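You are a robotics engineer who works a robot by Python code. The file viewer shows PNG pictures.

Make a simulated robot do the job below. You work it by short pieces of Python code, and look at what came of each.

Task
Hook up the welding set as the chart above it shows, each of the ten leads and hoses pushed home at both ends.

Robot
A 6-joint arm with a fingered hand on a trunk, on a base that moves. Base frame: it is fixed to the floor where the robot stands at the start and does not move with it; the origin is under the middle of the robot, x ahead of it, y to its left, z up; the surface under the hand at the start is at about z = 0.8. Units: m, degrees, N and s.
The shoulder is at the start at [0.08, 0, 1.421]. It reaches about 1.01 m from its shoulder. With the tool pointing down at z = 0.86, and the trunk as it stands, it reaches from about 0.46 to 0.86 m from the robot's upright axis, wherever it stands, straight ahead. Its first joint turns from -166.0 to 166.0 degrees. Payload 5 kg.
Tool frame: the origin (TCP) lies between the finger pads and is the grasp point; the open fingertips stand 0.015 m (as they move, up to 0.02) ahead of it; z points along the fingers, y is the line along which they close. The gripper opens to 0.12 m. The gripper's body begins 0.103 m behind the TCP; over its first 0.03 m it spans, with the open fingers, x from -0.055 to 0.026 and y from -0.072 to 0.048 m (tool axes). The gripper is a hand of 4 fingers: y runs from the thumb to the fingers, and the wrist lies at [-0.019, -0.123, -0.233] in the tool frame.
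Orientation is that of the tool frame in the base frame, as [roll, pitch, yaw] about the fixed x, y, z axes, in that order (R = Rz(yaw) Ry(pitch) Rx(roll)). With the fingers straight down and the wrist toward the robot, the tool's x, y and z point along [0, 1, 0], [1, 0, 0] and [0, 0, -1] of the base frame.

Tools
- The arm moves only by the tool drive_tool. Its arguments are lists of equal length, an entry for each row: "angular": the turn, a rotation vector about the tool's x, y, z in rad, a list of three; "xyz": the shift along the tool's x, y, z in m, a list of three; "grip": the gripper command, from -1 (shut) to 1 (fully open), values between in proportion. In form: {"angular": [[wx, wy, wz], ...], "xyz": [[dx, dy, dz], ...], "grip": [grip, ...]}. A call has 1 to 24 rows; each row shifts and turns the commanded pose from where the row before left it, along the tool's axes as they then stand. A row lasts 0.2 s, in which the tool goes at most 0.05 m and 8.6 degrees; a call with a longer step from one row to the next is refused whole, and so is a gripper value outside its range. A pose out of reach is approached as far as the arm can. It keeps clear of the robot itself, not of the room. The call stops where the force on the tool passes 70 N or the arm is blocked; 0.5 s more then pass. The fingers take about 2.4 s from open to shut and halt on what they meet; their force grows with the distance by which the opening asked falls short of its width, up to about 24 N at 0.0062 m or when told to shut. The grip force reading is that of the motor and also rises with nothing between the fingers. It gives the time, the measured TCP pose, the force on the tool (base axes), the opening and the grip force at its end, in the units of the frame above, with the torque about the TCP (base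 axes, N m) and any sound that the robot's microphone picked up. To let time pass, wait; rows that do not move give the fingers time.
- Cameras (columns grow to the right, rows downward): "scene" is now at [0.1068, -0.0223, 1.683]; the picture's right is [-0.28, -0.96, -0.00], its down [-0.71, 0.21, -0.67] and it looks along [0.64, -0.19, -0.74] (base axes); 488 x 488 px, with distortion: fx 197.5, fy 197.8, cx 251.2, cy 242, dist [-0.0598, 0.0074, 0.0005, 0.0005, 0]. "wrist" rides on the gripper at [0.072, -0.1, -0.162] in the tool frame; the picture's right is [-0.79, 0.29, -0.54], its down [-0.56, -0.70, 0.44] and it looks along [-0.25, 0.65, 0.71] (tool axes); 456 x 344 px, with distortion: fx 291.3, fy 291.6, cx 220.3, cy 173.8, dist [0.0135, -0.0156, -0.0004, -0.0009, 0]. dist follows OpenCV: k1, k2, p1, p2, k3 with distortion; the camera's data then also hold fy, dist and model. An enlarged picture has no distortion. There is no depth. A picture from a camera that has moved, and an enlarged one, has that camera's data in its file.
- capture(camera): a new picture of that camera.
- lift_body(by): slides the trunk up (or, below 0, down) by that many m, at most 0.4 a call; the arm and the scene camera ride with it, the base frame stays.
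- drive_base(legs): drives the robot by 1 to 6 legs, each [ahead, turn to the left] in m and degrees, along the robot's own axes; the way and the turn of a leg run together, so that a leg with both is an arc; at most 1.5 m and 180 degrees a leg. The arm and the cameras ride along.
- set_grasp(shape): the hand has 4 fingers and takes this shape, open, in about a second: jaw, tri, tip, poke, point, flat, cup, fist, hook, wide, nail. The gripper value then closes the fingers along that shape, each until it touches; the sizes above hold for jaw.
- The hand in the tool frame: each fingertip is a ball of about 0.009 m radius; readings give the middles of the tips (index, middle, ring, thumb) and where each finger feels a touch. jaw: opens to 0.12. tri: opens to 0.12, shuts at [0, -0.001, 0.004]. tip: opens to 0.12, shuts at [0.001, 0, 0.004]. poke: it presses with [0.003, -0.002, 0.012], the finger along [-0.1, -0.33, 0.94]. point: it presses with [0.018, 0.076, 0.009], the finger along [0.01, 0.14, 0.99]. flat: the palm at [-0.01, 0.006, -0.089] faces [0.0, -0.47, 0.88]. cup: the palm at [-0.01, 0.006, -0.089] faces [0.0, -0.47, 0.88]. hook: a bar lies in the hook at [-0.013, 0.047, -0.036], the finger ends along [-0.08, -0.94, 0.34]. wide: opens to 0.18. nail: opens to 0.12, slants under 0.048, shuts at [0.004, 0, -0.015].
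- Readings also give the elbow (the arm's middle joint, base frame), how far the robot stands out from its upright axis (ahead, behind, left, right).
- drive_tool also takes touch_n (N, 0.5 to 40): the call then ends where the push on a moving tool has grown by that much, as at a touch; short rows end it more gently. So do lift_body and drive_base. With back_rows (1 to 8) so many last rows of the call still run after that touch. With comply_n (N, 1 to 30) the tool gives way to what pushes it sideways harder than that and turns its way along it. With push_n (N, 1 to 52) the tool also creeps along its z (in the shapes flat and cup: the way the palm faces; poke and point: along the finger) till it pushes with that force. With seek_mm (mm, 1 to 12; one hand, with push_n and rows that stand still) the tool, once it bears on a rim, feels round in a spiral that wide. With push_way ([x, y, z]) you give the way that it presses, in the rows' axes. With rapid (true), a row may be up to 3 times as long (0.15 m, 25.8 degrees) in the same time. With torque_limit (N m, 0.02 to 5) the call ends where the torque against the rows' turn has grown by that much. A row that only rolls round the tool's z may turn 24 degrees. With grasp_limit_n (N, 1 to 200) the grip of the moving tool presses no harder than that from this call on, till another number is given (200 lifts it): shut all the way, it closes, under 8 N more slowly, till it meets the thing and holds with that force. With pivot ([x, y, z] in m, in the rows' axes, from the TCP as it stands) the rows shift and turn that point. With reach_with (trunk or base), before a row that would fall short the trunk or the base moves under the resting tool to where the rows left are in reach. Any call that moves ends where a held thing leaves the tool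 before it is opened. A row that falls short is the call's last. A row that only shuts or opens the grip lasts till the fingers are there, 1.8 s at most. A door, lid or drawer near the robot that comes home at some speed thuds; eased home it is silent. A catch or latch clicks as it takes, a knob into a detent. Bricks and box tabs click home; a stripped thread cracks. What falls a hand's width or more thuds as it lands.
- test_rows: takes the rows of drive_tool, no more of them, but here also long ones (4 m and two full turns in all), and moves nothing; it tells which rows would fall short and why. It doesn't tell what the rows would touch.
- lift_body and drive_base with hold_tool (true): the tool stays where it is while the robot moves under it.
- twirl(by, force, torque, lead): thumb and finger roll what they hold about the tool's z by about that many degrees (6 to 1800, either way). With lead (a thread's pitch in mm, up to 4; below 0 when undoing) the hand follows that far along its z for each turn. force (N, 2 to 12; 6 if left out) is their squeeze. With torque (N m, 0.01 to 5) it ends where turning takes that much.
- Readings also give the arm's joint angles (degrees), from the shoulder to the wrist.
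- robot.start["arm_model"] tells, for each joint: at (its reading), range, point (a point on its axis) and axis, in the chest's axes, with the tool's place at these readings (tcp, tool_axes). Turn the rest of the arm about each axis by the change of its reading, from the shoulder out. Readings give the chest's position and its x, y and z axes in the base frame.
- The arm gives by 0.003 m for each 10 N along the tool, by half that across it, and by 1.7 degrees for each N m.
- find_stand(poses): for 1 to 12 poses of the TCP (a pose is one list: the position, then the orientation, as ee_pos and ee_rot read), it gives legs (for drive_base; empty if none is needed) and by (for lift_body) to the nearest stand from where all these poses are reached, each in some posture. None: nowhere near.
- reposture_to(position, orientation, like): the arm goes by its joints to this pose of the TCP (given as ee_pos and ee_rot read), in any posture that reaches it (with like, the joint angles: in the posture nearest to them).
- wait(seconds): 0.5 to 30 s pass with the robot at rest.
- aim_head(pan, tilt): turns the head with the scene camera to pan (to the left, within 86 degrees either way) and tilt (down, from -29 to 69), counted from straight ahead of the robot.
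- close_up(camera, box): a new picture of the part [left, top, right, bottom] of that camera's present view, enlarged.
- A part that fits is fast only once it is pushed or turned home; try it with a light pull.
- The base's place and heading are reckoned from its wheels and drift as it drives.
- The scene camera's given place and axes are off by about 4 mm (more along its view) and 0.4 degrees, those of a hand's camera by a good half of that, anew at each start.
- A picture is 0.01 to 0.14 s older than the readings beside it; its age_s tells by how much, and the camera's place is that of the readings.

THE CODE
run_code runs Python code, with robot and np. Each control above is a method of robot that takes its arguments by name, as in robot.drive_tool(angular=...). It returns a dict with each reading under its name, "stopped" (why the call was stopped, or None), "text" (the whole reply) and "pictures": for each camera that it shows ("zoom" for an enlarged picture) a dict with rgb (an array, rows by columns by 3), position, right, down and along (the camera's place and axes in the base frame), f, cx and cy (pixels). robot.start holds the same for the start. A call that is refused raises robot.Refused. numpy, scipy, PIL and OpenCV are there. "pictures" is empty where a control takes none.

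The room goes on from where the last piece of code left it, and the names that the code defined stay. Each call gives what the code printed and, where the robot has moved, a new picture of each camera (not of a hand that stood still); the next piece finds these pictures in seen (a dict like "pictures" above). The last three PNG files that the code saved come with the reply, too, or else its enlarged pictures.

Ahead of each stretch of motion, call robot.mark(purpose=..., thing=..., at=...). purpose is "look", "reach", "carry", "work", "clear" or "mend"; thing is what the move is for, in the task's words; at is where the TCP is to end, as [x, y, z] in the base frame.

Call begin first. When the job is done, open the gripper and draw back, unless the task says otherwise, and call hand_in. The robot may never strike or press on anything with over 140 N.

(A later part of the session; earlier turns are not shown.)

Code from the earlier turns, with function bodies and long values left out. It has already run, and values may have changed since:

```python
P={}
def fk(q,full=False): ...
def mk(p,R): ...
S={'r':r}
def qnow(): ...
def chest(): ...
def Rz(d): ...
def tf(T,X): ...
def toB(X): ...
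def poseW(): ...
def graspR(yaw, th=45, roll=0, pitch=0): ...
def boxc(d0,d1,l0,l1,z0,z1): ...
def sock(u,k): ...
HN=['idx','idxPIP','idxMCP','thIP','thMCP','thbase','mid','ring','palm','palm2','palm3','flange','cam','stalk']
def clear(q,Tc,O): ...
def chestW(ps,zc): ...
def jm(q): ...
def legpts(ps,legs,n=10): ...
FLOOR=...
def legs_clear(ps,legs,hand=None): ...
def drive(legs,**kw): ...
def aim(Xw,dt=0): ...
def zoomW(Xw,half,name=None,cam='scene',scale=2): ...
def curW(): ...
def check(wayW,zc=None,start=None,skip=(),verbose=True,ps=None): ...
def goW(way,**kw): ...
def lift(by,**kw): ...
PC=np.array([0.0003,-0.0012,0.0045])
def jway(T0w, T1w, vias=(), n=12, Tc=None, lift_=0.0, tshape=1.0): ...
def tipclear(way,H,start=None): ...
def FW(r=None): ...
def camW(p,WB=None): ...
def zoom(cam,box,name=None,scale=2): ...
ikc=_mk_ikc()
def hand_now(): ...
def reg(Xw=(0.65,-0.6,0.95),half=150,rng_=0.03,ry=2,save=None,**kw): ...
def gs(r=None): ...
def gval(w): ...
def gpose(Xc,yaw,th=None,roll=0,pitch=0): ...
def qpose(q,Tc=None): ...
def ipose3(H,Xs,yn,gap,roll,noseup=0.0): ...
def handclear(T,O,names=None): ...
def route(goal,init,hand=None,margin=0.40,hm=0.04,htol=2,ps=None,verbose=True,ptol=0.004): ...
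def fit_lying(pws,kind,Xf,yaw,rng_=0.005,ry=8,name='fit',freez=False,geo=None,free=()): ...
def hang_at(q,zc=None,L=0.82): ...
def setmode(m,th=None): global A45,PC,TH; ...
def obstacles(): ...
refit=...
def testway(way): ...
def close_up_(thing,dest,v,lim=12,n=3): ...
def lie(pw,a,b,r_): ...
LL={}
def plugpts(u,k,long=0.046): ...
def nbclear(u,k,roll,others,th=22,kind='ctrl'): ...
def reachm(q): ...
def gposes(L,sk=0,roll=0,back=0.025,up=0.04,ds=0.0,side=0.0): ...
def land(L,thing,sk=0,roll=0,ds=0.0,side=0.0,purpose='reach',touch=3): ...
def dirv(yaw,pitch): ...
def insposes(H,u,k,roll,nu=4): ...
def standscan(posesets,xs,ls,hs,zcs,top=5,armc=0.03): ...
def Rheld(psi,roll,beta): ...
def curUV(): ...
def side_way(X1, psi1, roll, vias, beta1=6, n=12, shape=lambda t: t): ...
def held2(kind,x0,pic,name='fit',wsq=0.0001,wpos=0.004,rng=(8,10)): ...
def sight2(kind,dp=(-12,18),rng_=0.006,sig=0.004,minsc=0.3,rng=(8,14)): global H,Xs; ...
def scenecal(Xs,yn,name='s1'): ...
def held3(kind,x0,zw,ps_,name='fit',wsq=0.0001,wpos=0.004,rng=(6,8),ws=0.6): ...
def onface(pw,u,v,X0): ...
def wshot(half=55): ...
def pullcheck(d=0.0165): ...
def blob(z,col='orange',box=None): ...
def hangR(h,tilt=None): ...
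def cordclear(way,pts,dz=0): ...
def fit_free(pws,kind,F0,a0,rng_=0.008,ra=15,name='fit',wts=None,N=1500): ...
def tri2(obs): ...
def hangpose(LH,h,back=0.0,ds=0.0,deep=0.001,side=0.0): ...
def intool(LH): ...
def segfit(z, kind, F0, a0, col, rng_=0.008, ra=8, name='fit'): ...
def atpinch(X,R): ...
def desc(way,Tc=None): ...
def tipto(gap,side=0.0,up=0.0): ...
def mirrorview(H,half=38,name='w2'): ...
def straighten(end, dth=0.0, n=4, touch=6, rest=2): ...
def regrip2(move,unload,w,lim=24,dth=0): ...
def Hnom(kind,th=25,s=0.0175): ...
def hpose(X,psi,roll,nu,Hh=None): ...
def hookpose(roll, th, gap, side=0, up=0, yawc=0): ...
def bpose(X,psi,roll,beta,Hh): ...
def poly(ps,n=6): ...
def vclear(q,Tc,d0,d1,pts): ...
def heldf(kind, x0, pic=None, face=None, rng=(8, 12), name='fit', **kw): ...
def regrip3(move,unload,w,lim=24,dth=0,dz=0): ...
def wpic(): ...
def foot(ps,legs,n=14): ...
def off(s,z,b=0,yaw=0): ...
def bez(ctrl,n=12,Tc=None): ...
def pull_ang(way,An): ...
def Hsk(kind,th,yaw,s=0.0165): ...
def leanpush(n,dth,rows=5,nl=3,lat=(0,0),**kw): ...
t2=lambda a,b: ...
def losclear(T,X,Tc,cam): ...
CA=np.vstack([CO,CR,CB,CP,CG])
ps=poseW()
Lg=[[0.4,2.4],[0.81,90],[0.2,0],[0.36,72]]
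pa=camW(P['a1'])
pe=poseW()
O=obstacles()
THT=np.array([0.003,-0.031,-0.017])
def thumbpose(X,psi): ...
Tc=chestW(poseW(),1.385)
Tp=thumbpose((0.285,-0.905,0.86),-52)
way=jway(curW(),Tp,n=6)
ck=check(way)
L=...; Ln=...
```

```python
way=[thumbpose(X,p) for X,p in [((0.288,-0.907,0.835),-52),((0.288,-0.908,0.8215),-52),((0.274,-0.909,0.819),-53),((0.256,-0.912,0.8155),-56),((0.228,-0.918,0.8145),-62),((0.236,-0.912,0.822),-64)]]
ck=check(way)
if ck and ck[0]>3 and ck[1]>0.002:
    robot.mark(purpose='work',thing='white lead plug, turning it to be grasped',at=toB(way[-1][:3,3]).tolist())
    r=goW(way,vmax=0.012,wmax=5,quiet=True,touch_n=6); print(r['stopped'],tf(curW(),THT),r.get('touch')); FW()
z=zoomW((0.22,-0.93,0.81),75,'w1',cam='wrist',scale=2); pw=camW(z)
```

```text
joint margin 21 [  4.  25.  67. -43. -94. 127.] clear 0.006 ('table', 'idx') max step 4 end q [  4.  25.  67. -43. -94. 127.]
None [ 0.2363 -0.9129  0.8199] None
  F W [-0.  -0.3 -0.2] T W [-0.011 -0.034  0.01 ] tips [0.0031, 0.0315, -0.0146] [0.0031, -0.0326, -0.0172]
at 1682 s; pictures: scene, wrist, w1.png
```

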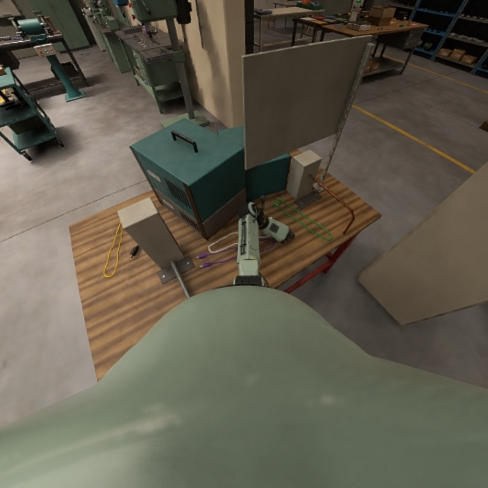

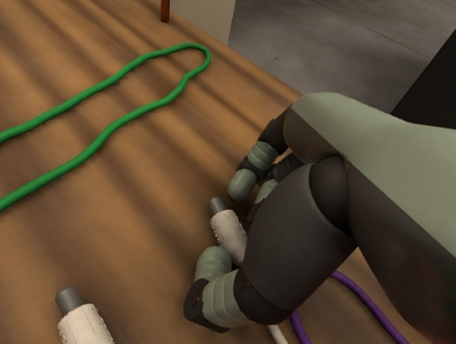

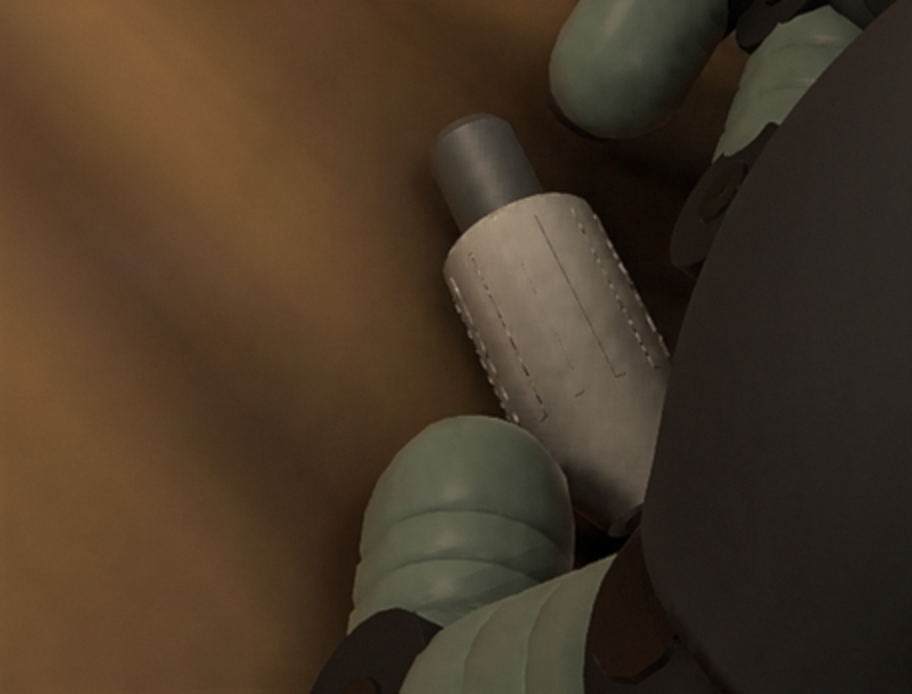

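```python
L=fit_lying([pw],'ctrl',np.array([0.2,-0.935,0.81]),-108,rng_=0.014,ry=14)
Xc=L['F']-L['a']*0.019; Xc[2]=0.811; O=obstacles()
for pe in (poseW(),np.array([-0.26,-0.434,0]),np.array([-0.26,-0.33,-29])):
 for zc in (1.25,1.32,1.385):
  Tc=chestW(pe,zc); o=[]
  for th,psi in ((18,-105),(18,-95),(18,-85),(26,-105),(26,-95),(26,-85)):
    setmode('nail',th); q=ikc(np.linalg.inv(Tc)@gpose(Xc,psi))
    o.append('-' if q is None else '%d/%d q3 %d q5 %d q6 %d c%.2f'%(th,psi,q[2],q[4],q[5],clear(q,Tc,O)[3][:,len(HN):].min()))
  print(pe.round(2),zc,o)
setmode('nail',24)
```

```text
lying F [ 0.2043 -0.9351  0.8102] yaw -112.9 shift [ 4.3 -0.1 -4.9] score 0.70
[ -0.26  -0.43 -29.02] 1.25 ['18/-105 q3 50 q5 -125 q6 152 c0.04', '18/-95 q3 59 q5 -123 q6 140 c0.05', '18/-85 q3 67 q5 -120 q6 129 c0.05', '26/-105 q3 52 q5 -123 q6 155 c0.03', '26/-95 q3 62 q5 -120 q6 144 c0.04', '26/-85 q3 71 q5 -117 q6 133 c0.05']
[ -0.26  -0.43 -29.02] 1.32 ['18/-105 q3 35 q5 -113 q6 160 c0.04', '18/-95 q3 47 q5 -114 q6 148 c0.05', '18/-85 q3 57 q5 -112 q6 137 c0.05', '26/-105 q3 36 q5 -112 q6 165 c0.03', '26/-95 q3 50 q5 -112 q6 153 c0.04', '26/-85 q3 60 q5 -109 q6 142 c0.05']
[ -0.26  -0.43 -29.02] 1.385 ['-', '18/-95 q3 26 q5 -100 q6 157 c0.05', '18/-85 q3 43 q5 -102 q6 145 c0.05', '-', '26/-95 q3 30 q5 -99 q6 163 c0.04', '26/-85 q3 46 q5 -100 q6 150 c0.05']
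[-0.26 -0.43  0.  ] 1.25 ['18/-105 q3 42 q5 -120 q6 152 c0.04', '18/-95 q3 53 q5 -119 q6 140 c0.05', '18/-85 q3 62 q5 -116 q6 128 c0.05', '26/-105 q3 45 q5 -118 q6 155 c0.03', '26/-95 q3 57 q5 -116 q6 143 c0.04', '26/-85 q3 66 q5 -113 q6 132 c0.05']
[-0.26 -0.43  0.  ] 1.32 ['18/-105 q3 16 q5 -103 q6 162 c0.04', '18/-95 q3 39 q5 -109 q6 148 c0.05', '18/-85 q3 51 q5 -108 q6 136 c0.05', '26/-105 q3 23 q5 -104 q6 166 c0.03', '26/-95 q3 43 q5 -107 q6 152 c0.04', '26/-85 q3 55 q5 -105 q6 141 c0.05']
[-0.26 -0.43  0.  ] 1.385 ['-', '-', '18/-85 q3 34 q5 -96 q6 145 c0.05', '-', '-', '26/-85 q3 39 q5 -95 q6 150 c0.05']
[ -0.26  -0.33 -29.  ] 1.25 ['-', '18/-95 q3 20 q5 -103 q6 147 c0.05', '18/-85 q3 42 q5 -106 q6 132 c0.05', '-', '26/-95 q3 32 q5 -105 q6 149 c0.04', '26/-85 q3 49 q5 -105 q6 135 c0.05']
[ -0.26  -0.33 -29.  ] 1.32 ['-', '-', '18/-85 q3 16 q5 -91 q6 144 c0.05', '-', '-', '26/-85 q3 32 q5 -94 q6 145 c0.05']
[ -0.26  -0.33 -29.  ] 1.385 ['-', '-', '-', '-', '-', '-']
at 1682 s; pictures: fit.png
```

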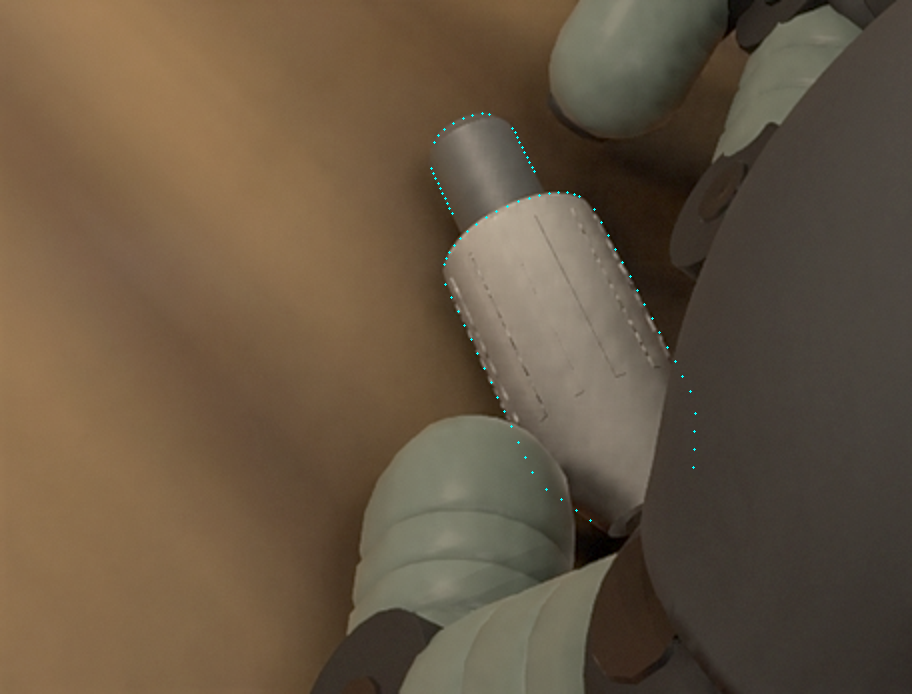

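```python
setmode('nail',21)
for zc in (1.385,1.365,1.35):
  Tc=chestW(poseW(),zc)
  for sk in (10,13,16):
    G,Tp=gposes(L,sk=sk); Tu=G.copy(); Tu[2,3]+=0.018; qs=[ikc(np.linalg.inv(Tc)@T) for T in (Tu,G)]
    print(zc,sk,[None if q is None else q.round(0).astype(int).tolist() for q in qs],None if qs[1] is None else round(reachm(qs[1])*1000,1))
```

```text
1.385 10 [[6, 55, 13, -30, -98, 169], None] None
1.385 13 [[5, 49, 27, -32, -103, 163], None] None
1.385 16 [[5, 46, 33, -33, -105, 159], [5, 49, 24, -32, -99, 162]] 4.0
1.365 10 [[6, 49, 30, -31, -108, 163], [6, 53, 18, -30, -101, 168]] 1.0
1.365 13 [[5, 46, 36, -33, -109, 160], [5, 48, 28, -32, -104, 162]] 7.4
1.365 16 [[5, 44, 40, -34, -109, 156], [5, 45, 34, -33, -105, 159]] 13.9
1.35 10 [[6, 47, 36, -32, -111, 161], [6, 49, 29, -31, -107, 164]] 8.1
1.35 13 [[5, 45, 40, -33, -112, 157], [5, 46, 35, -32, -108, 160]] 14.5
1.35 16 [[5, 43, 44, -35, -112, 154], [5, 44, 39, -34, -108, 156]] 21.1
at 1682 s; pictures: none, as the robot has not moved
```

```python
setmode('nail',24); Xm=L['F']-L['a']*0.012; T1=gpose(np.r_[Xm[:2],0.8155],-62); print(tf(T1,PC)-tf(curW(),PC))
r=goW([T1],vmax=0.01,wmax=5,quiet=True,touch_n=4); print(r['stopped'])
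r=robot.drive_tool(angular=[[0,0,0]]*3,xyz=[[0,0,0]]*3,grip=[gval(0.024),gval(0.024),gval(0.038)],grasp_limit_n=5); S['r']=r; S['grip']=gval(0.038); gs()
z=zoomW((0.21,-0.925,0.81),70,'w1',cam='wrist',scale=0); pw=camW(z)
L=fit_lying([pw],'ctrl',L['F']+[0.004,0,0],-100,rng_=0.014,ry=20)
```

```text
[-0.0007  0.003  -0.004 ]
None
  grip 1684.7 0.0396 0.0 [0.0032, 0.0285, -0.015] [0.0032, -0.0301, -0.0163] None
lying F [ 0.2046 -0.9346  0.8102] yaw -112.1 shift [ -3.7   0.4 -12.1] score 0.73
at 1685 s; pictures: scene, wrist, fit.png
```

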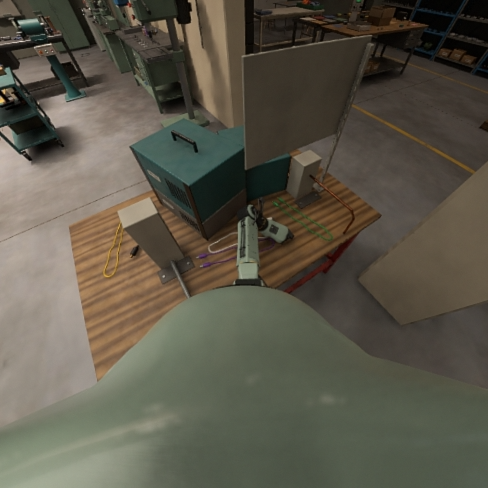

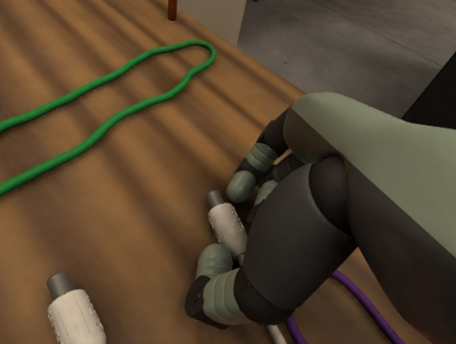

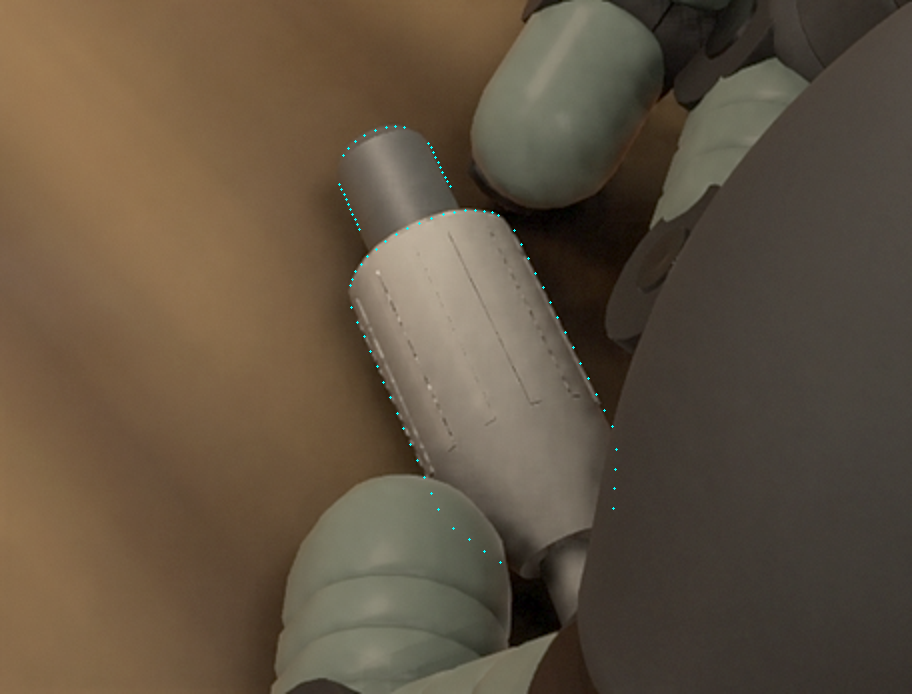

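```python
robot.mark(purpose='reach',thing='white lead plug',at=toB(L['F']-L['a']*0.018).tolist())
r=lift(-0.025,hold_tool=True)
setmode('nail',21); G,_=gposes(L,sk=12,ds=-0.002); Tu=G.copy(); Tu[2,3]+=0.005
way=jway(curW(),Tu,n=5); ck=check(way+[G]); ok=testway(way+[G])
if ck and ck[0]>2 and ok:
    r=goW(way,grip=gval(0.034),vmax=0.01,wmax=7,quiet=True); print(r['stopped'],r.get('touch'))
    r=robot.drive_tool(angular=[[0,0,0]]*3,xyz=[(G[:3,:3].T@[0,0,-0.004]).tolist()]*3,grip=[S['grip']]*3,touch_n=3); S['r']=r
    print('down:',r['stopped'] and r['stopped'][:20],'Pc err mm',(Rz(-L['yaw'])@(tf(curW(),PC)-tf(G,PC))).round(4)*1000,'z',tf(curW(),PC)[2].round(4),'touch',r.get('touch'),r['fingertips'],qnow().round(0))
    L3=refit(L,half=55,rng_=0.006,ry=8); intool(L3)
```

```text
stopped: None | time_s: 1685.7 | ee_pos: [0.4584, 0.0512, 0.7989] | chest position: [0.3893, 0.7282, 1.3622]
joint margin 8 [   5.   42.   42.  -34. -107.  154.] clear 0.004 ('table', 'idx') max step 9 end q [   5.   49.   28.  -32. -104.  163.]
every row is in reach
None None
down: stopped in row 3: th Pc err mm [-1.3 -0.7 -0.6] z 0.8109 touch [[-0.0022, 0.0224, -0.0067], None, None, None] [[0.0029, 0.027, -0.0152], [-0.0112, -0.0042, -0.0547], [-0.0325, -0.0073, -0.0642], [0.0032, -0.0275, -0.016]] [   6.   48.   29.  -31. -105.  162.]
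lying F [ 0.2029 -0.9351  0.8102] yaw -112.0 shift [-1.7 -0.5  0. ] score 0.73
axis off pinch: y -1.8 up(toward palm) -2.1, behind face 18.3 yaw 11.8 th_eff 20.9
at 1689 s; pictures: scene, wrist, fit.png
```

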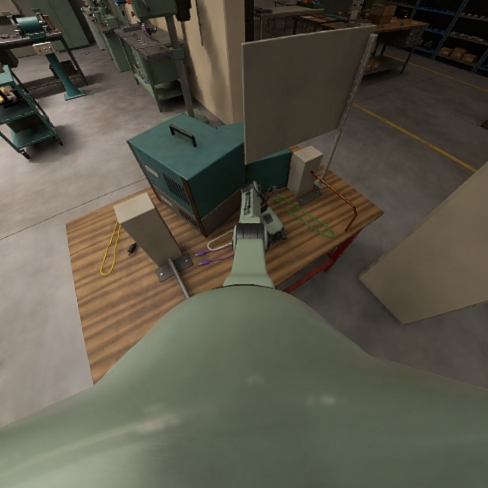

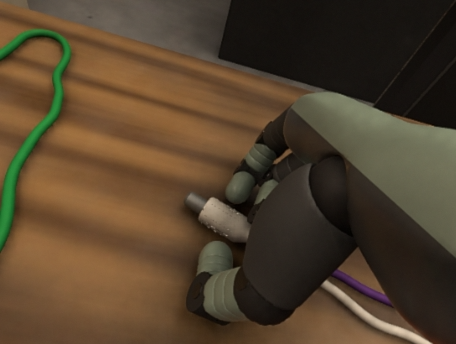

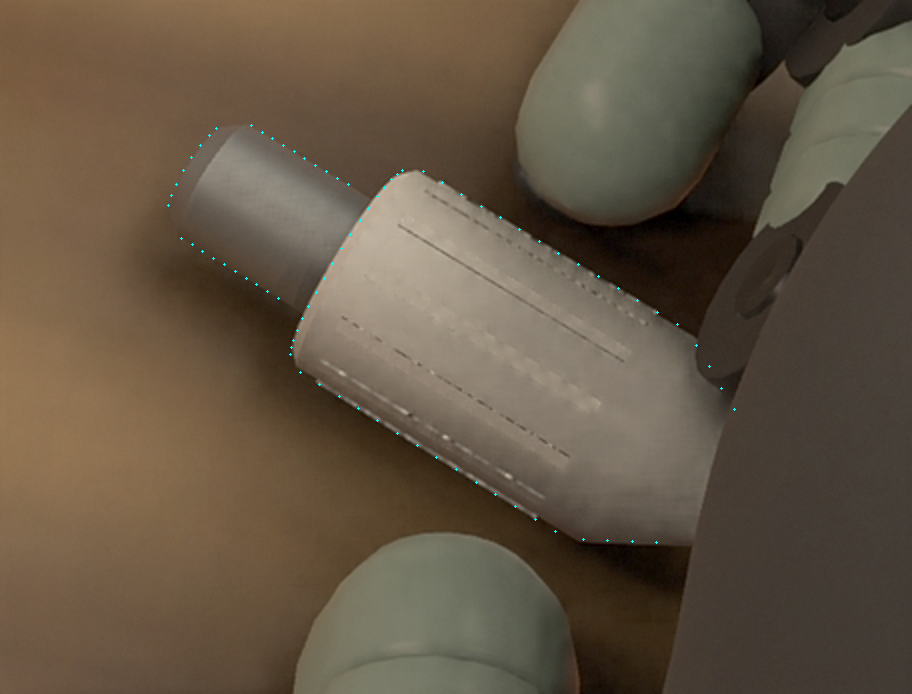

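```python
r=close_up_('white lead',[0.1,-0.8,1.5],[-0.003,0.0,0.02],lim=13,n=1)
H=held2('ctrl',np.array([0,0,18,6,0.]),zoom('wrist',[150,150,310,270]),rng=(10,12)); print(qnow().round(0))
```

```text
None 1690.2 Pc [ 0.2106 -0.918   0.8095] [[0.006, 0.0146, -0.0151], [-0.0109, -0.0041, -0.0574], [-0.033, -0.0079, -0.0661], [0.0031, -0.0197, -0.0171]] [[0.0053, 0.0087, -0.015], None, None, [0.0014, -0.0137, -0.014]]
  F W [ 0.8 -0.1  2.6] T W [-0.006  0.008  0.   ] tips [0.006, 0.0146, -0.0151] [0.0031, -0.0197, -0.0171]
  grip 1690.2 0.0164 11.2 [0.006, 0.0146, -0.0151] [0.0031, -0.0197, -0.0171] ([0.0053, 0.0087, -0.015], [0.0014, -0.0137, -0.014])
None
  grip 1691.5 0.0135 6.0 [0.0051, 0.0143, -0.0138] [0.0031, -0.0197, -0.0171] ([0.0051, 0.008, -0.014], [0.0019, -0.0117, -0.017])
held2 [ 0.  -1.  18.7  7.5 -1.3] score 0.65 tip [ 0.0341  0.0026 -0.0019] next [(0.65, 8, -1), (0.65, 8, -1), (0.65, 8, -1), (0.65, 7, -1), (0.65, 7, -1)]
[   6.   45.   38.  -32. -110.  159.]
at 1692 s; pictures: scene, wrist, fit.png
```

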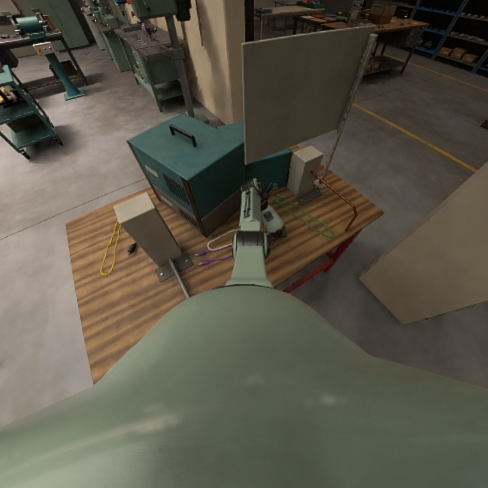

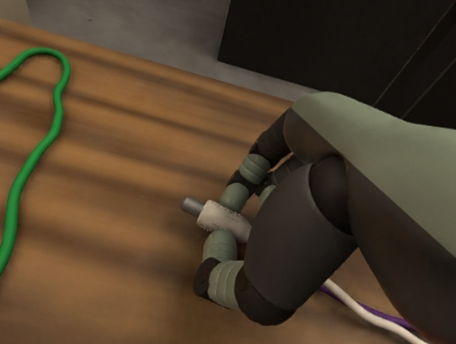

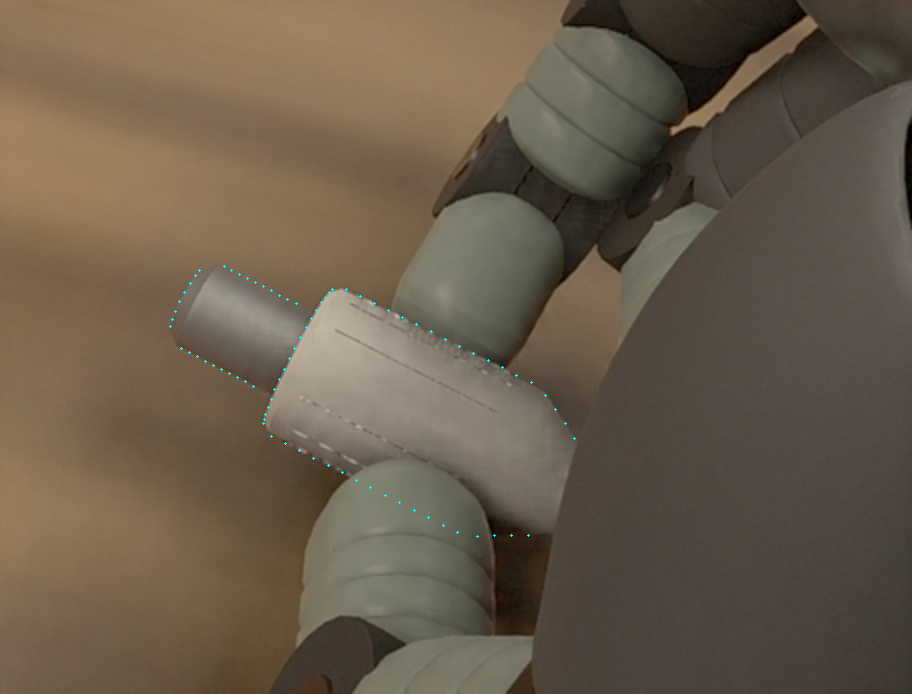

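```python
q0=qnow()
for qe in ([-3,62,130,-8,-66,102],[-3,70,130,-8,-76,102]):
    T=qpose(qe); print(tf(T,PC).round(2),(T[:3,:3]@H['a']).round(2))
qe=np.array([-2,64,130,-8,-76,102.])
way=bez([q0,[8,22,85,-38,-105,140],[6,26,128,-28,-100,118],[2,48,132,-14,-88,106],qe],14); desc(way); print(check(way)); pull_ang(way,np.array([0.3,-0.66,0.8]))
```

```text
[ 0.28 -0.71  1.71] [-0.25  0.05  0.97]
[ 0.26 -0.7   1.75] [-0.23  0.01  0.97]
  pinch [ 0.21 -0.93  0.83] nose yaw -103 up -1 U up -84 [6, 39, 52, -34, -109, 153]
  pinch [ 0.22 -0.94  0.86] nose yaw -98 up 1 U up -78 [6, 35, 64, -34, -107, 148]
  pinch [ 0.24 -0.95  0.9 ] nose yaw -93 up 5 U up -70 [6, 32, 76, -33, -106, 142]
  pinch [ 0.26 -0.95  0.96] nose yaw -88 up 9 U up -62 [6, 31, 87, -32, -104, 137]
  pinch [ 0.28 -0.95  1.03] nose yaw -83 up 15 U up -54 [6, 31, 97, -31, -102, 132]
  pinch [ 0.3  -0.94  1.1 ] nose yaw -78 up 22 U up -46 [6, 32, 106, -28, -100, 127]
  pinch [ 0.32 -0.93  1.18] nose yaw -74 up 31 U up -38 [5, 34, 113, -26, -97, 122]
  pinch [ 0.33 -0.91  1.27] nose yaw -71 up 40 U up -31 [4, 37, 119, -23, -95, 118]
  pinch [ 0.33 -0.88  1.35] nose yaw -69 up 49 U up -23 [3, 41, 123, -21, -92, 114]
  pinch [ 0.34 -0.85  1.43] nose yaw -68 up 59 U up -16 [2, 45, 127, -18, -89, 111]
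  pinch [ 0.33 -0.82  1.51] nose yaw -70 up 68 U up -10 [1, 50, 129, -15, -86, 108]
  pinch [ 0.32 -0.79  1.58] nose yaw -78 up 76 U up -3 [0, 54, 130, -12, -83, 105]
  pinch [ 0.31 -0.76  1.64] nose yaw -109 up 83 U up 3 [-1, 59, 130, -10, -79, 103]
  pinch [ 0.29 -0.72  1.7 ] nose yaw -167 up 82 U up 8 [-2, 64, 130, -8, -76, 102]
joint margin 4 [   6.   43.   44.  -33. -111.  157.] clear 0.010 ('chart', 'wrist') max step 8 end q [ -2.  64. 130.  -8. -76. 102.]
(np.float64(4.427293333498369), np.float64(0.009644762658394118), np.float64(7.848225164393142))
0.28 9 | 0.29 12 | 0.31 17 | 0.33 21 | 0.37 25 | 0.41 26 | 0.47 26 | 0.53 23 | 0.60 19 | 0.66 14 | 0.72 9 | 0.79 4 | 0.85 3 | 0.90 8 |
at 1692 s; pictures: none, as the robot has not moved
```

```python
qe=np.array([0,62,130,-8,-70,102.])
way=bez([q0,[14,20,85,-38,-104,138],[18,22,128,-26,-98,116],[12,48,132,-12,-86,106],qe],14); print([tf(T,PC).round(2).tolist() for T in way]); ck=check(way); tipclear(way,H); pull_ang(way,np.array([0.3,-0.66,0.8])); ok=testway(way)
if ck and ck[0]>2 and ck[1]>0.004 and ok and check(way[2:],start=way[1])[1]>0.035:
    robot.mark(purpose='carry',thing='white lead',at=toB(way[-1][:3,3]).tolist())
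    r=goW(way,vmax=0.042,wmax=8); gs()
    H=held2('ctrl',H['x'],zoom('wrist',[150,150,310,270]),rng=(12,16))
```

```text
[[0.2, -0.94, 0.83], [0.19, -0.96, 0.85], [0.2, -0.97, 0.88], [0.2, -0.99, 0.94], [0.22, -1.0, 1.0], [0.23, -1.0, 1.08], [0.25, -0.99, 1.16], [0.26, -0.98, 1.25], [0.27, -0.96, 1.34], [0.28, -0.92, 1.42], [0.29, -0.88, 1.5], [0.29, -0.84, 1.58], [0.29, -0.79, 1.64], [0.28, -0.74, 1.7]]
joint margin 5 [  4.  56. 130. -10. -76. 104.] clear 0.017 ('table', 'idx') max step 9 end q [ -0.  62. 130.  -8. -70. 102.]
tip clear 0.025 table 2 / 103
0.30 9 | 0.32 12 | 0.34 16 | 0.37 20 | 0.40 22 | 0.45 23 | 0.50 22 | 0.55 20 | 0.62 16 | 0.68 11 | 0.74 6 | 0.80 2 | 0.85 6 | 0.90 12 | 
every row is in reach
joint margin 5 [  4.  56. 130. -10. -76. 104.] clear 0.037 ('table', 'idx') max step 5 end q [ -0.  62. 130.  -8. -70. 102.]
stopped: None | time_s: 1698.7 | ee_pos: [0.6409, 0.1485, 1.7022] | ee_rot: [15.7, -55.8, 129.8] | force: [1.3, 0.5, -0.4] | torque: [0.02, 0.02, 0.01] | grip_width: 0.0112 | gripper_force: 12.9 | joint angles: [0.2, 61.9, 0.0, 130.3, -7.6, -70.4, 102.0] | robot x, y, heading: [0.392, 0.7278, -67.0] | stands out: [0.652, 0.296, 0.338, 0.338]
  err mm [-2.0282  1.529  -2.0729] deg 0.34
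  grip 1698.7 0.0112 12.9 [0.0054, 0.0131, -0.0139] [0.0022, -0.0191, -0.0169] ([0.0064, 0.007, -0.0143], [0.0031, -0.0119, -0.0165])
held2 [ 0.2 -1.2 18.1  4.5 -2.4] score 0.81 tip [ 0.0345  0.0004 -0.0012] next [(0.81, 5, -2), (0.81, 5, -2), (0.81, 5, -2), (0.81, 5, -2), (0.81, 5, -2)]
at 1699 s; pictures: scene, wrist, fit.png
```

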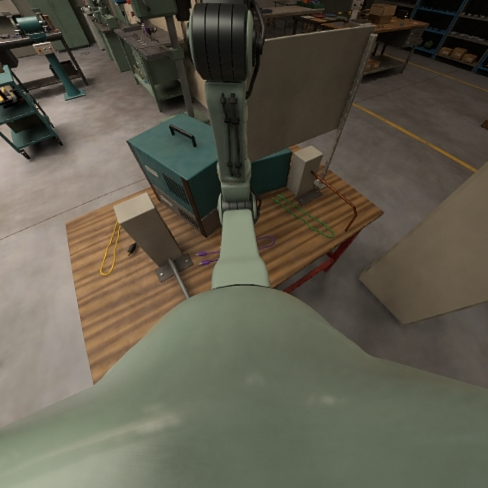

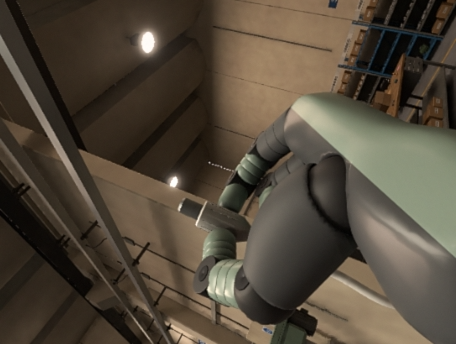

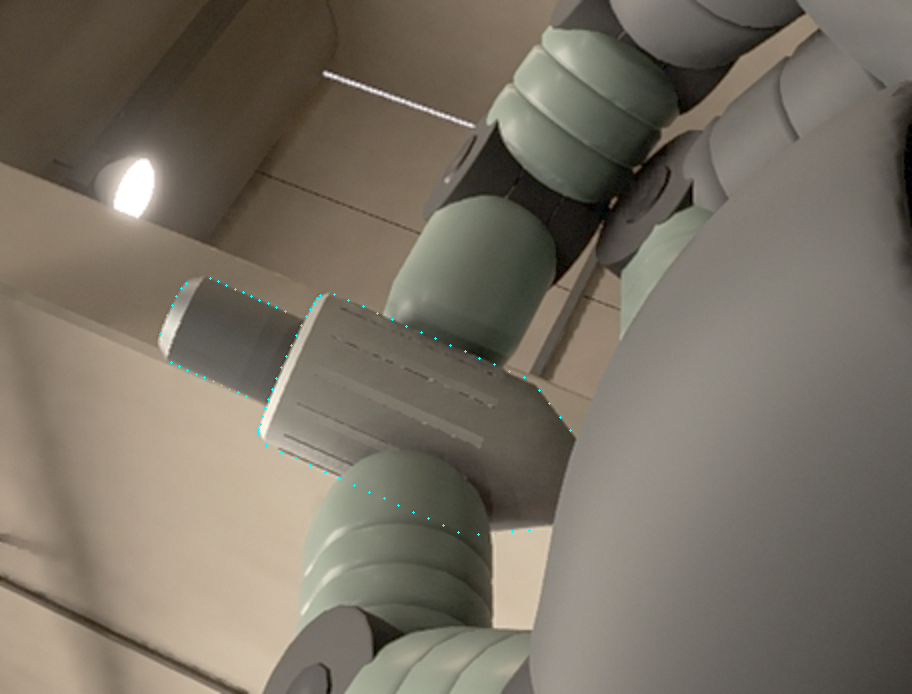

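```python
Xs=sock('ps','COOLER'); yn=16.5; n_=Rz(yn)[:,0]; sd=Rz(yn)[:,1]; O=obstacles()
for Hh in (Hsk('ctrl',22,2,0.018),Hsk('ctrl',16,-6,0.018)):
  for roll in (80,90,100,110):
    print(roll,[handclear(ipose3(Hh,Xs,yn,g,roll,0),O) for g in (0.0,-0.015)])
Hh=Hsk('ctrl',20,-3,0.018)
for roll in (95,105):
    print('roll',roll); standscan(insposes(Hh,'ps','COOLER',roll,0),[1.3,1.38,1.45],[0.0,-0.1,-0.2,-0.3],[-100,-130],[1.2,1.3,1.36,1.43],top=5)
```

```text
80 [{'ps': 0.009}, {'ps': -0.006}]
90 [{'ps': 0.014}, {'ps': 0.002}]
100 [{'ps': 0.022}, {'ps': 0.007}]
110 [{'ps': 0.022}, {'ps': 0.007}]
80 [{'ps': -0.023}, {'ps': -0.025}]
90 [{'ps': -0.005}, {'ps': -0.005}]
100 [{'ps': 0.01}, {'ps': 0.008}]
110 [{'ps': 0.02}, {'ps': 0.008}]
roll 95
m 41 [   1.45   -0.1  -130.      1.43] armclear 0.05 [[26, 30, 67, 53, -74, 115]]
m 41 [   1.38    0.   -100.      1.43] armclear 0.05 [[47, 32, 64, 50, -67, 120]]
m 40 [   1.38   -0.1  -130.      1.43] armclear 0.05 [[23, 20, 83, 50, -75, 122]]
m 38 [   1.38   -0.1  -100.      1.43] armclear 0.05 [[56, 24, 77, 52, -77, 118]]
m 37 [   1.45   -0.1  -100.      1.43] armclear 0.05 [[59, 35, 58, 54, -74, 110]]
roll 105
m 44 [   1.38    0.   -130.      1.43] armclear 0.06 [[15, 27, 65, 61, -61, 116]]
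m 44 [   1.38   -0.1  -130.      1.43] armclear 0.06 [[25, 19, 78, 62, -71, 115]]
m 42 [   1.38   -0.1  -100.      1.43] armclear 0.06 [[58, 24, 71, 64, -73, 112]]
m 40 [   1.45   -0.1  -130.      1.43] armclear 0.06 [[28, 30, 61, 65, -71, 108]]
m 40 [   1.3     0.   -100.      1.43] armclear 0.06 [[44, 20, 77, 59, -62, 121]]
at 1699 s; pictures: none, as the robot has not moved
```

```python
robot.mark(purpose='carry',thing='white lead to power source COOLER',at=toB(Xs+n_*0.03).tolist())
ps=poseW(); Lg=[[-0.22,30],[0,89],[0.36,0],[0.8,-90],[0.72,0]]; print(legpts(ps,Lg,1),legs_clear(ps,Lg,hang_at(qnow(),L=0.75)))
r=drive(Lg); gs(); aim((0.6,-0.5,0.9))
reg((0.55,-0.55,0.9),half=120,rng_=0.08,ry=4,save='reg')
```

```text
[[-0.47   -0.3816  0.9845]
 [-0.47   -0.3816 89.9845]
 [-0.4699 -0.0216 89.9845]
 [ 0.0396  0.4876 -0.0155]
 [ 0.7596  0.4874 -0.0155]] (np.float64(0.2751601625901627), np.float64(0.0432673816429984))
stopped: None | time_s: 1722.8 | ee_pos: [2.2444, 0.4335, 1.7038] | force: [1.1, -0.2, -0.7] | robot x, y, heading: [1.7492, 0.8233, -38.5]
  W [ 0.752   0.4763 -0.5155]
  grip 1722.8 0.0121 13.1 [0.005, 0.0136, -0.0146] [0.0041, -0.0191, -0.0172] ([0.0052, 0.0078, -0.0149], [0.004, -0.0123, -0.0168])
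register [-0.0239  0.0173  1.2609] score 0.631
  at [0.7262 0.4928 0.7454]
at 1725 s; pictures: scene, wrist, reg.png
```

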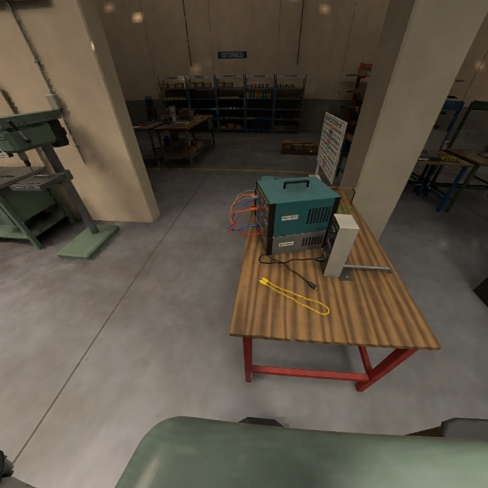

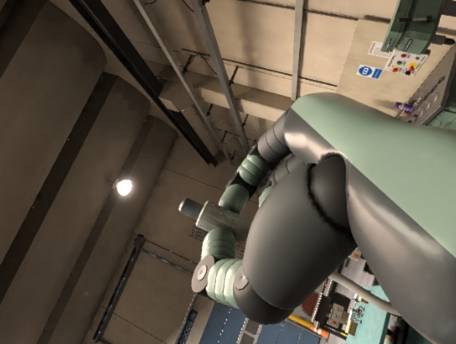

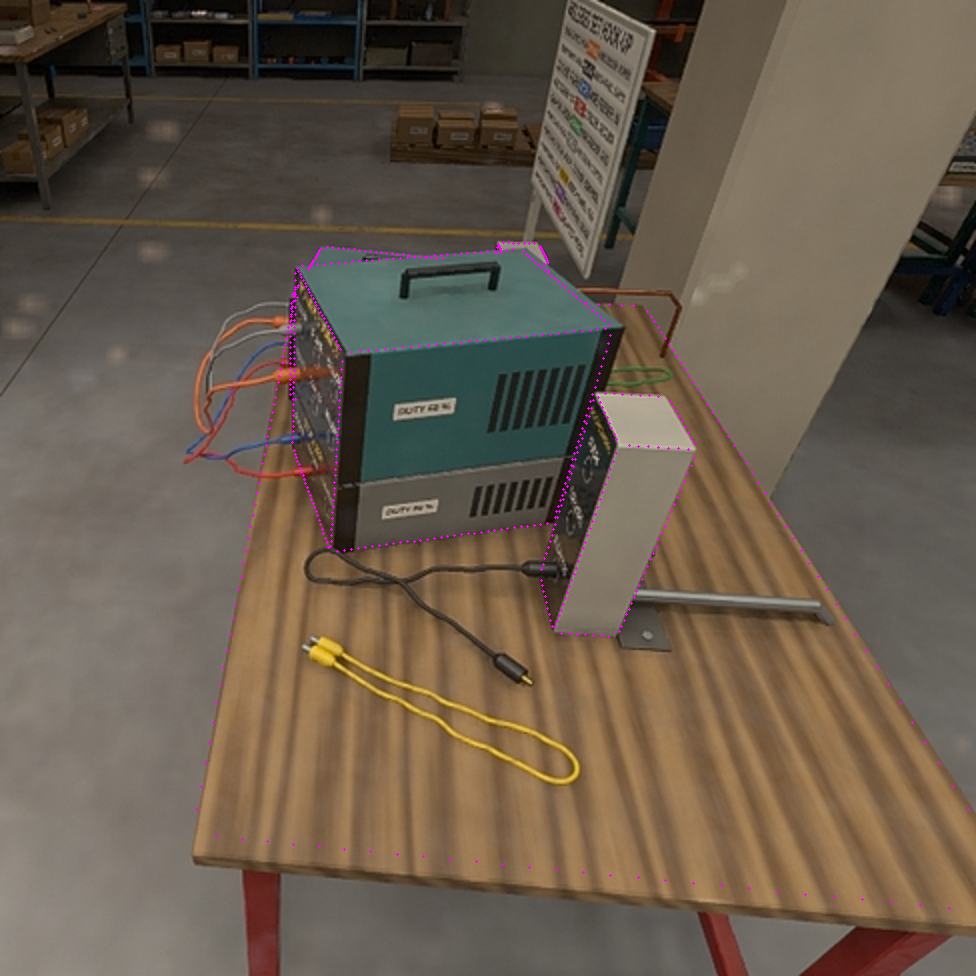

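```python
H=held2('ctrl',H['x'],zoom('wrist',[150,150,310,270]),rng=(10,14))
LHp=dict(F=np.array([0.96,-0.58,0.40]),a=np.array([0,0,-1.]),kind='ctrl'); Hh=Hsk('ctrl',17,-5,0.018)
def bestz(ps_,Ts,zs):
    out=[]
    for zc in zs:
        Ci=np.linalg.inv(chestW(np.array(ps_,float),zc)); qs=[ikc(Ci@T) for T in Ts]
        if all(q is not None for q in qs): out.append((round(min(min(jm(q),-q[4]-10,reachm(q)*1000) for q in qs)),zc,qs[-1].round(0).astype(int).tolist()))
    return max(out) if out else None
th_=TH; setmode('nail',18)
for ps_ in [(1.38,-0.1,-115),(1.42,-0.1,-130),(1.4,-0.2,-120),(1.45,-0.2,-130),(1.45,-0.3,-130)]:
    print(ps_,'COOLER',bestz(ps_,insposes(Hh,'ps','COOLER',103,0),(1.3,1.36,1.43)),'CONTROL',bestz(ps_,insposes(Hh,'ps','CONTROL',60,0),(1.2,1.28,1.36,1.43)))
    print('    ',[(h,bestz(ps_,[hangpose(LHp,h,0.08),hangpose(LHp,h)],(0.8,0.87,0.95))) for h in (-170,-150,-130)])
setmode('nail',th_)
```

```text
held2 [ 0.3 -1.4 18.   3.8 -5. ] score 0.70 tip [0.033  0.0002 0.0001] next [(0.7, 4, -5), (0.7, 4, -5), (0.7, 4, -5), (0.67, 9, -11), (0.65, 9, -11)]
(1.38, -0.1, -115) COOLER (38, 1.43, [42, 27, 68, 62, -76, 111]) CONTROL (32, 1.43, [41, 27, 67, 19, -81, 113])
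     [(-170, (17, 0.87, [15, -7, 111, -3, -29, -76])), (-150, (23, 0.95, [29, -5, 96, 63, -35, -146])), (-130, (23, 0.87, [38, 2, 102, 68, -67, -147]))]
(1.42, -0.1, -130) COOLER (40, 1.43, [27, 31, 60, 63, -75, 109]) CONTROL (35, 1.43, [26, 31, 60, 19, -78, 112])
     [(-170, (19, 0.87, [2, -3, 108, 0, -29, -79])), (-150, (24, 0.95, [14, -2, 93, 64, -36, -147])), (-130, (24, 0.87, [23, 6, 97, 68, -67, -148]))]
(1.4, -0.2, -120) COOLER (28, 1.43, [47, 24, 72, 64, -86, 108]) CONTROL (27, 1.43, [46, 24, 72, 21, -86, 104])
     [(-170, (10, 0.87, [25, -15, 118, 27, -31, -106])), (-150, (12, 0.95, [40, -10, 101, 71, -50, -156])), (-130, (18, 0.87, [48, 0, 105, 72, -80, -152]))]
(1.45, -0.2, -130) COOLER (30, 1.43, [37, 31, 61, 64, -84, 104]) CONTROL (31, 1.43, [36, 30, 61, 21, -82, 103])
     [(-170, (13, 0.87, [18, -9, 114, 31, -33, -109])), (-150, (16, 0.87, [31, -4, 109, 62, -57, -140])), (-130, (18, 0.87, [38, 5, 98, 73, -80, -152]))]
(1.45, -0.3, -130) COOLER (20, 1.43, [47, 28, 65, 64, -93, 101]) CONTROL (25, 1.43, [46, 28, 66, 22, -88, 94])
     [(-170, (18, 0.95, [36, -15, 105, 66, -37, -149])), (-150, (15, 0.87, [48, -7, 111, 69, -71, -148])), (-130, (12, 0.87, [52, 4, 100, 76, -93, -156]))]
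at 1728 s; pictures: fit.png
```

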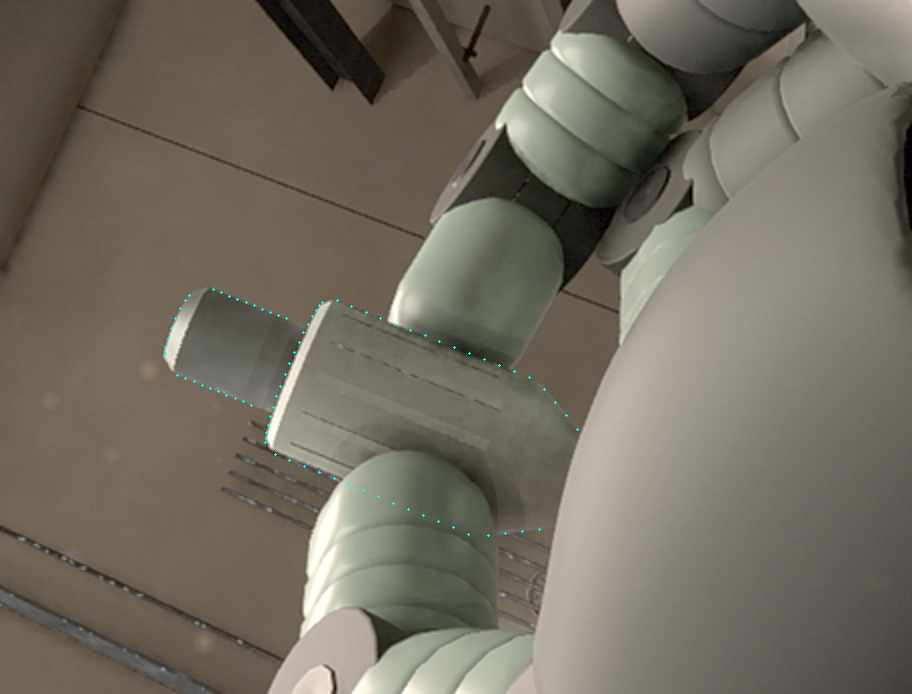

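```python
ps=poseW(); Lg=route((1.41,-0.11,-119),[[0.25,0],[0.9,-120]],margin=0.42)
r=drive(Lg); gs(); lift(1.43-S['r']['chest position'][2]); aim((0.82,-0.62,0.95))
reg((0.65,-0.65,0.95),half=110,rng_=0.08,ry=4,save='reg')
```

```text
[[0.885, -69.8], [0.138, -48.0]] end [   1.407   -0.108 -117.055] floor/hand clear [0.441 1.   ]
stopped: None | time_s: 1737.5 | ee_pos: [1.3221, -0.3152, 1.7035] | force: [0.8, 0.2, -1.1] | robot x, y, heading: [1.9034, -0.0641, -157.0]
  W [   1.4071   -0.0968 -117.7546]
  grip 1737.5 0.0118 13.4 [0.005, 0.0136, -0.0146] [0.0038, -0.018, -0.0177] ([0.0063, 0.008, -0.0148], [0.0042, -0.0105, -0.0165])
stopped: None | time_s: 1739.1 | ee_pos: [1.3214, -0.3155, 1.774] | chest position: [1.9002, -0.0641, 1.4307]
register [ 0.0142 -0.0137  1.1929] score 0.693
  at [   1.4198   -0.109  -116.5616]
at 1741 s; pictures: scene, wrist, reg.png
```

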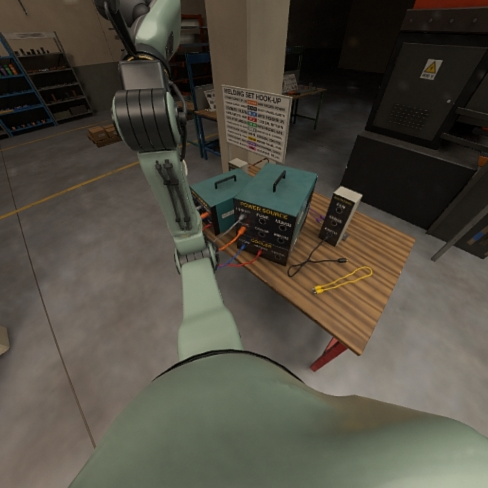

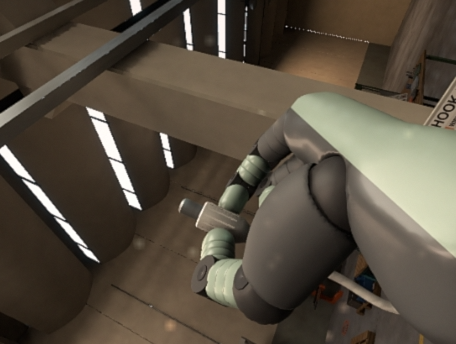

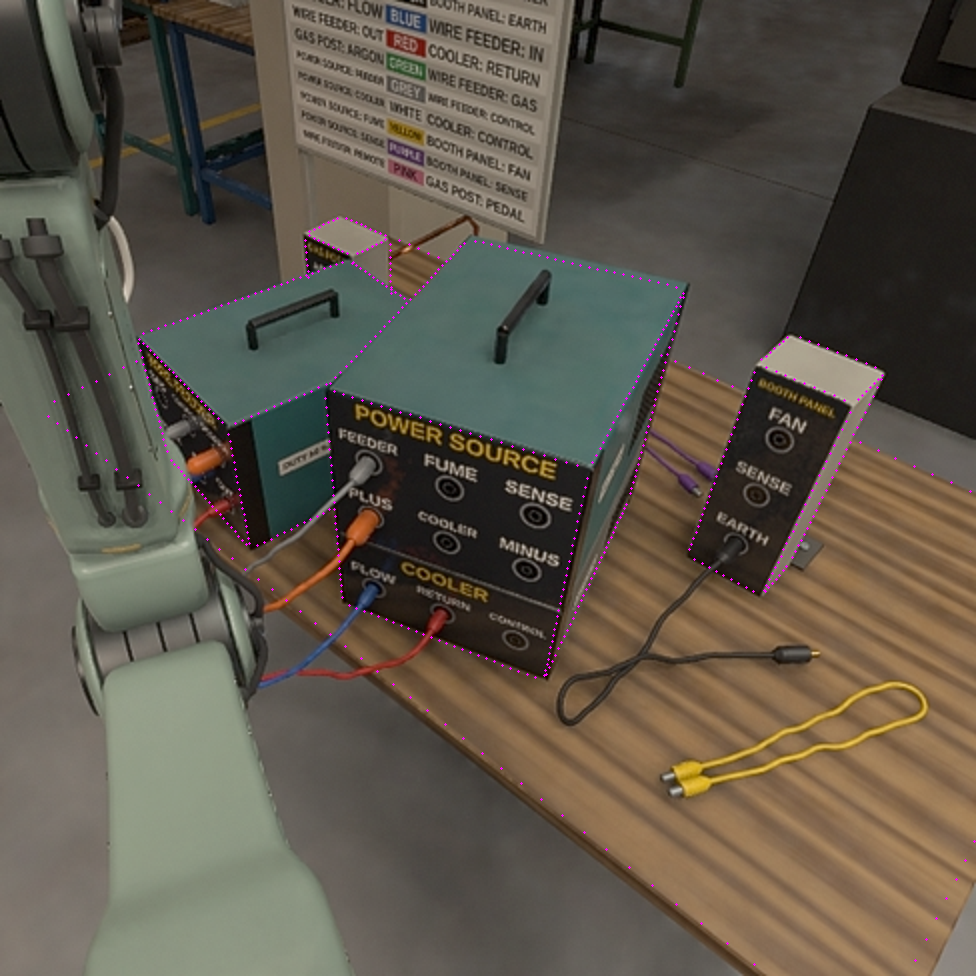

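```python
S['roll']=103; Xs=sock('ps','COOLER')
Hm=Hsk('ctrl',22,0,0.018); Tg=ipose3(Hm,Xs,yn,0.04,103,0); Tc=S['WB']@chest(); qg=ikc(np.linalg.inv(Tc)@Tg); print(qg.round(0))
q0=qnow(); H=Hm
way=bez([q0,[2,30,132,2,-80,104],[16,8,108,35,-90,110],qg],14); desc(way); ck=check(way); print(cordclear(way,CA)); tipclear(way,H); ok=testway(way)
```

```text
[ 41.  18.  80.  60. -71. 114.]
  pinch [ 1.12 -0.7   1.7 ] nose yaw 52 up 84 U up 4 [1, 55, 130, -5, -72, 103]
  pinch [ 1.11 -0.73  1.62] nose yaw -111 up 87 U up -3 [2, 49, 130, -2, -74, 103]
  pinch [ 1.09 -0.75  1.54] nose yaw -120 up 77 U up -10 [3, 43, 128, 2, -76, 104]
  pinch [ 1.08 -0.77  1.46] nose yaw -122 up 68 U up -15 [5, 38, 126, 6, -78, 105]
  pinch [ 1.07 -0.78  1.38] nose yaw -124 up 59 U up -19 [7, 33, 123, 10, -80, 105]
  pinch [ 1.06 -0.77  1.3 ] nose yaw -126 up 50 U up -22 [9, 28, 120, 15, -81, 106]
  pinch [ 1.06 -0.76  1.23] nose yaw -129 up 41 U up -22 [12, 24, 116, 20, -81, 107]
  pinch [ 1.05 -0.75  1.17] nose yaw -131 up 33 U up -20 [15, 21, 112, 26, -82, 108]
  pinch [ 1.04 -0.73  1.11] nose yaw -135 up 25 U up -16 [19, 19, 107, 32, -82, 109]
  pinch [ 1.02 -0.71  1.07] nose yaw -139 up 19 U up -11 [22, 17, 103, 37, -81, 110]
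  pinch [ 1.   -0.69  1.03] nose yaw -143 up 13 U up -6 [27, 16, 97, 43, -80, 111]
  pinch [ 0.97 -0.67  1.01] nose yaw -149 up 8 U up 1 [31, 16, 92, 49, -78, 112]
  pinch [ 0.93 -0.64  1.  ] nose yaw -156 up 4 U up 7 [36, 16, 86, 55, -75, 113]
  pinch [ 0.88 -0.61  0.99] nose yaw -164 up 0 U up 13 [41, 18, 80, 60, -71, 114]
joint margin 4 [  0.  60. 131.  -7. -71. 102.] clear 0.055 ('ps', 'cam') max step 3 end q [ 41.  18.  80.  60. -71. 114.]
0.032
tip clear 0.040 ps 96 / 97
every row is in reach
at 1744 s; pictures: scene, wrist
```

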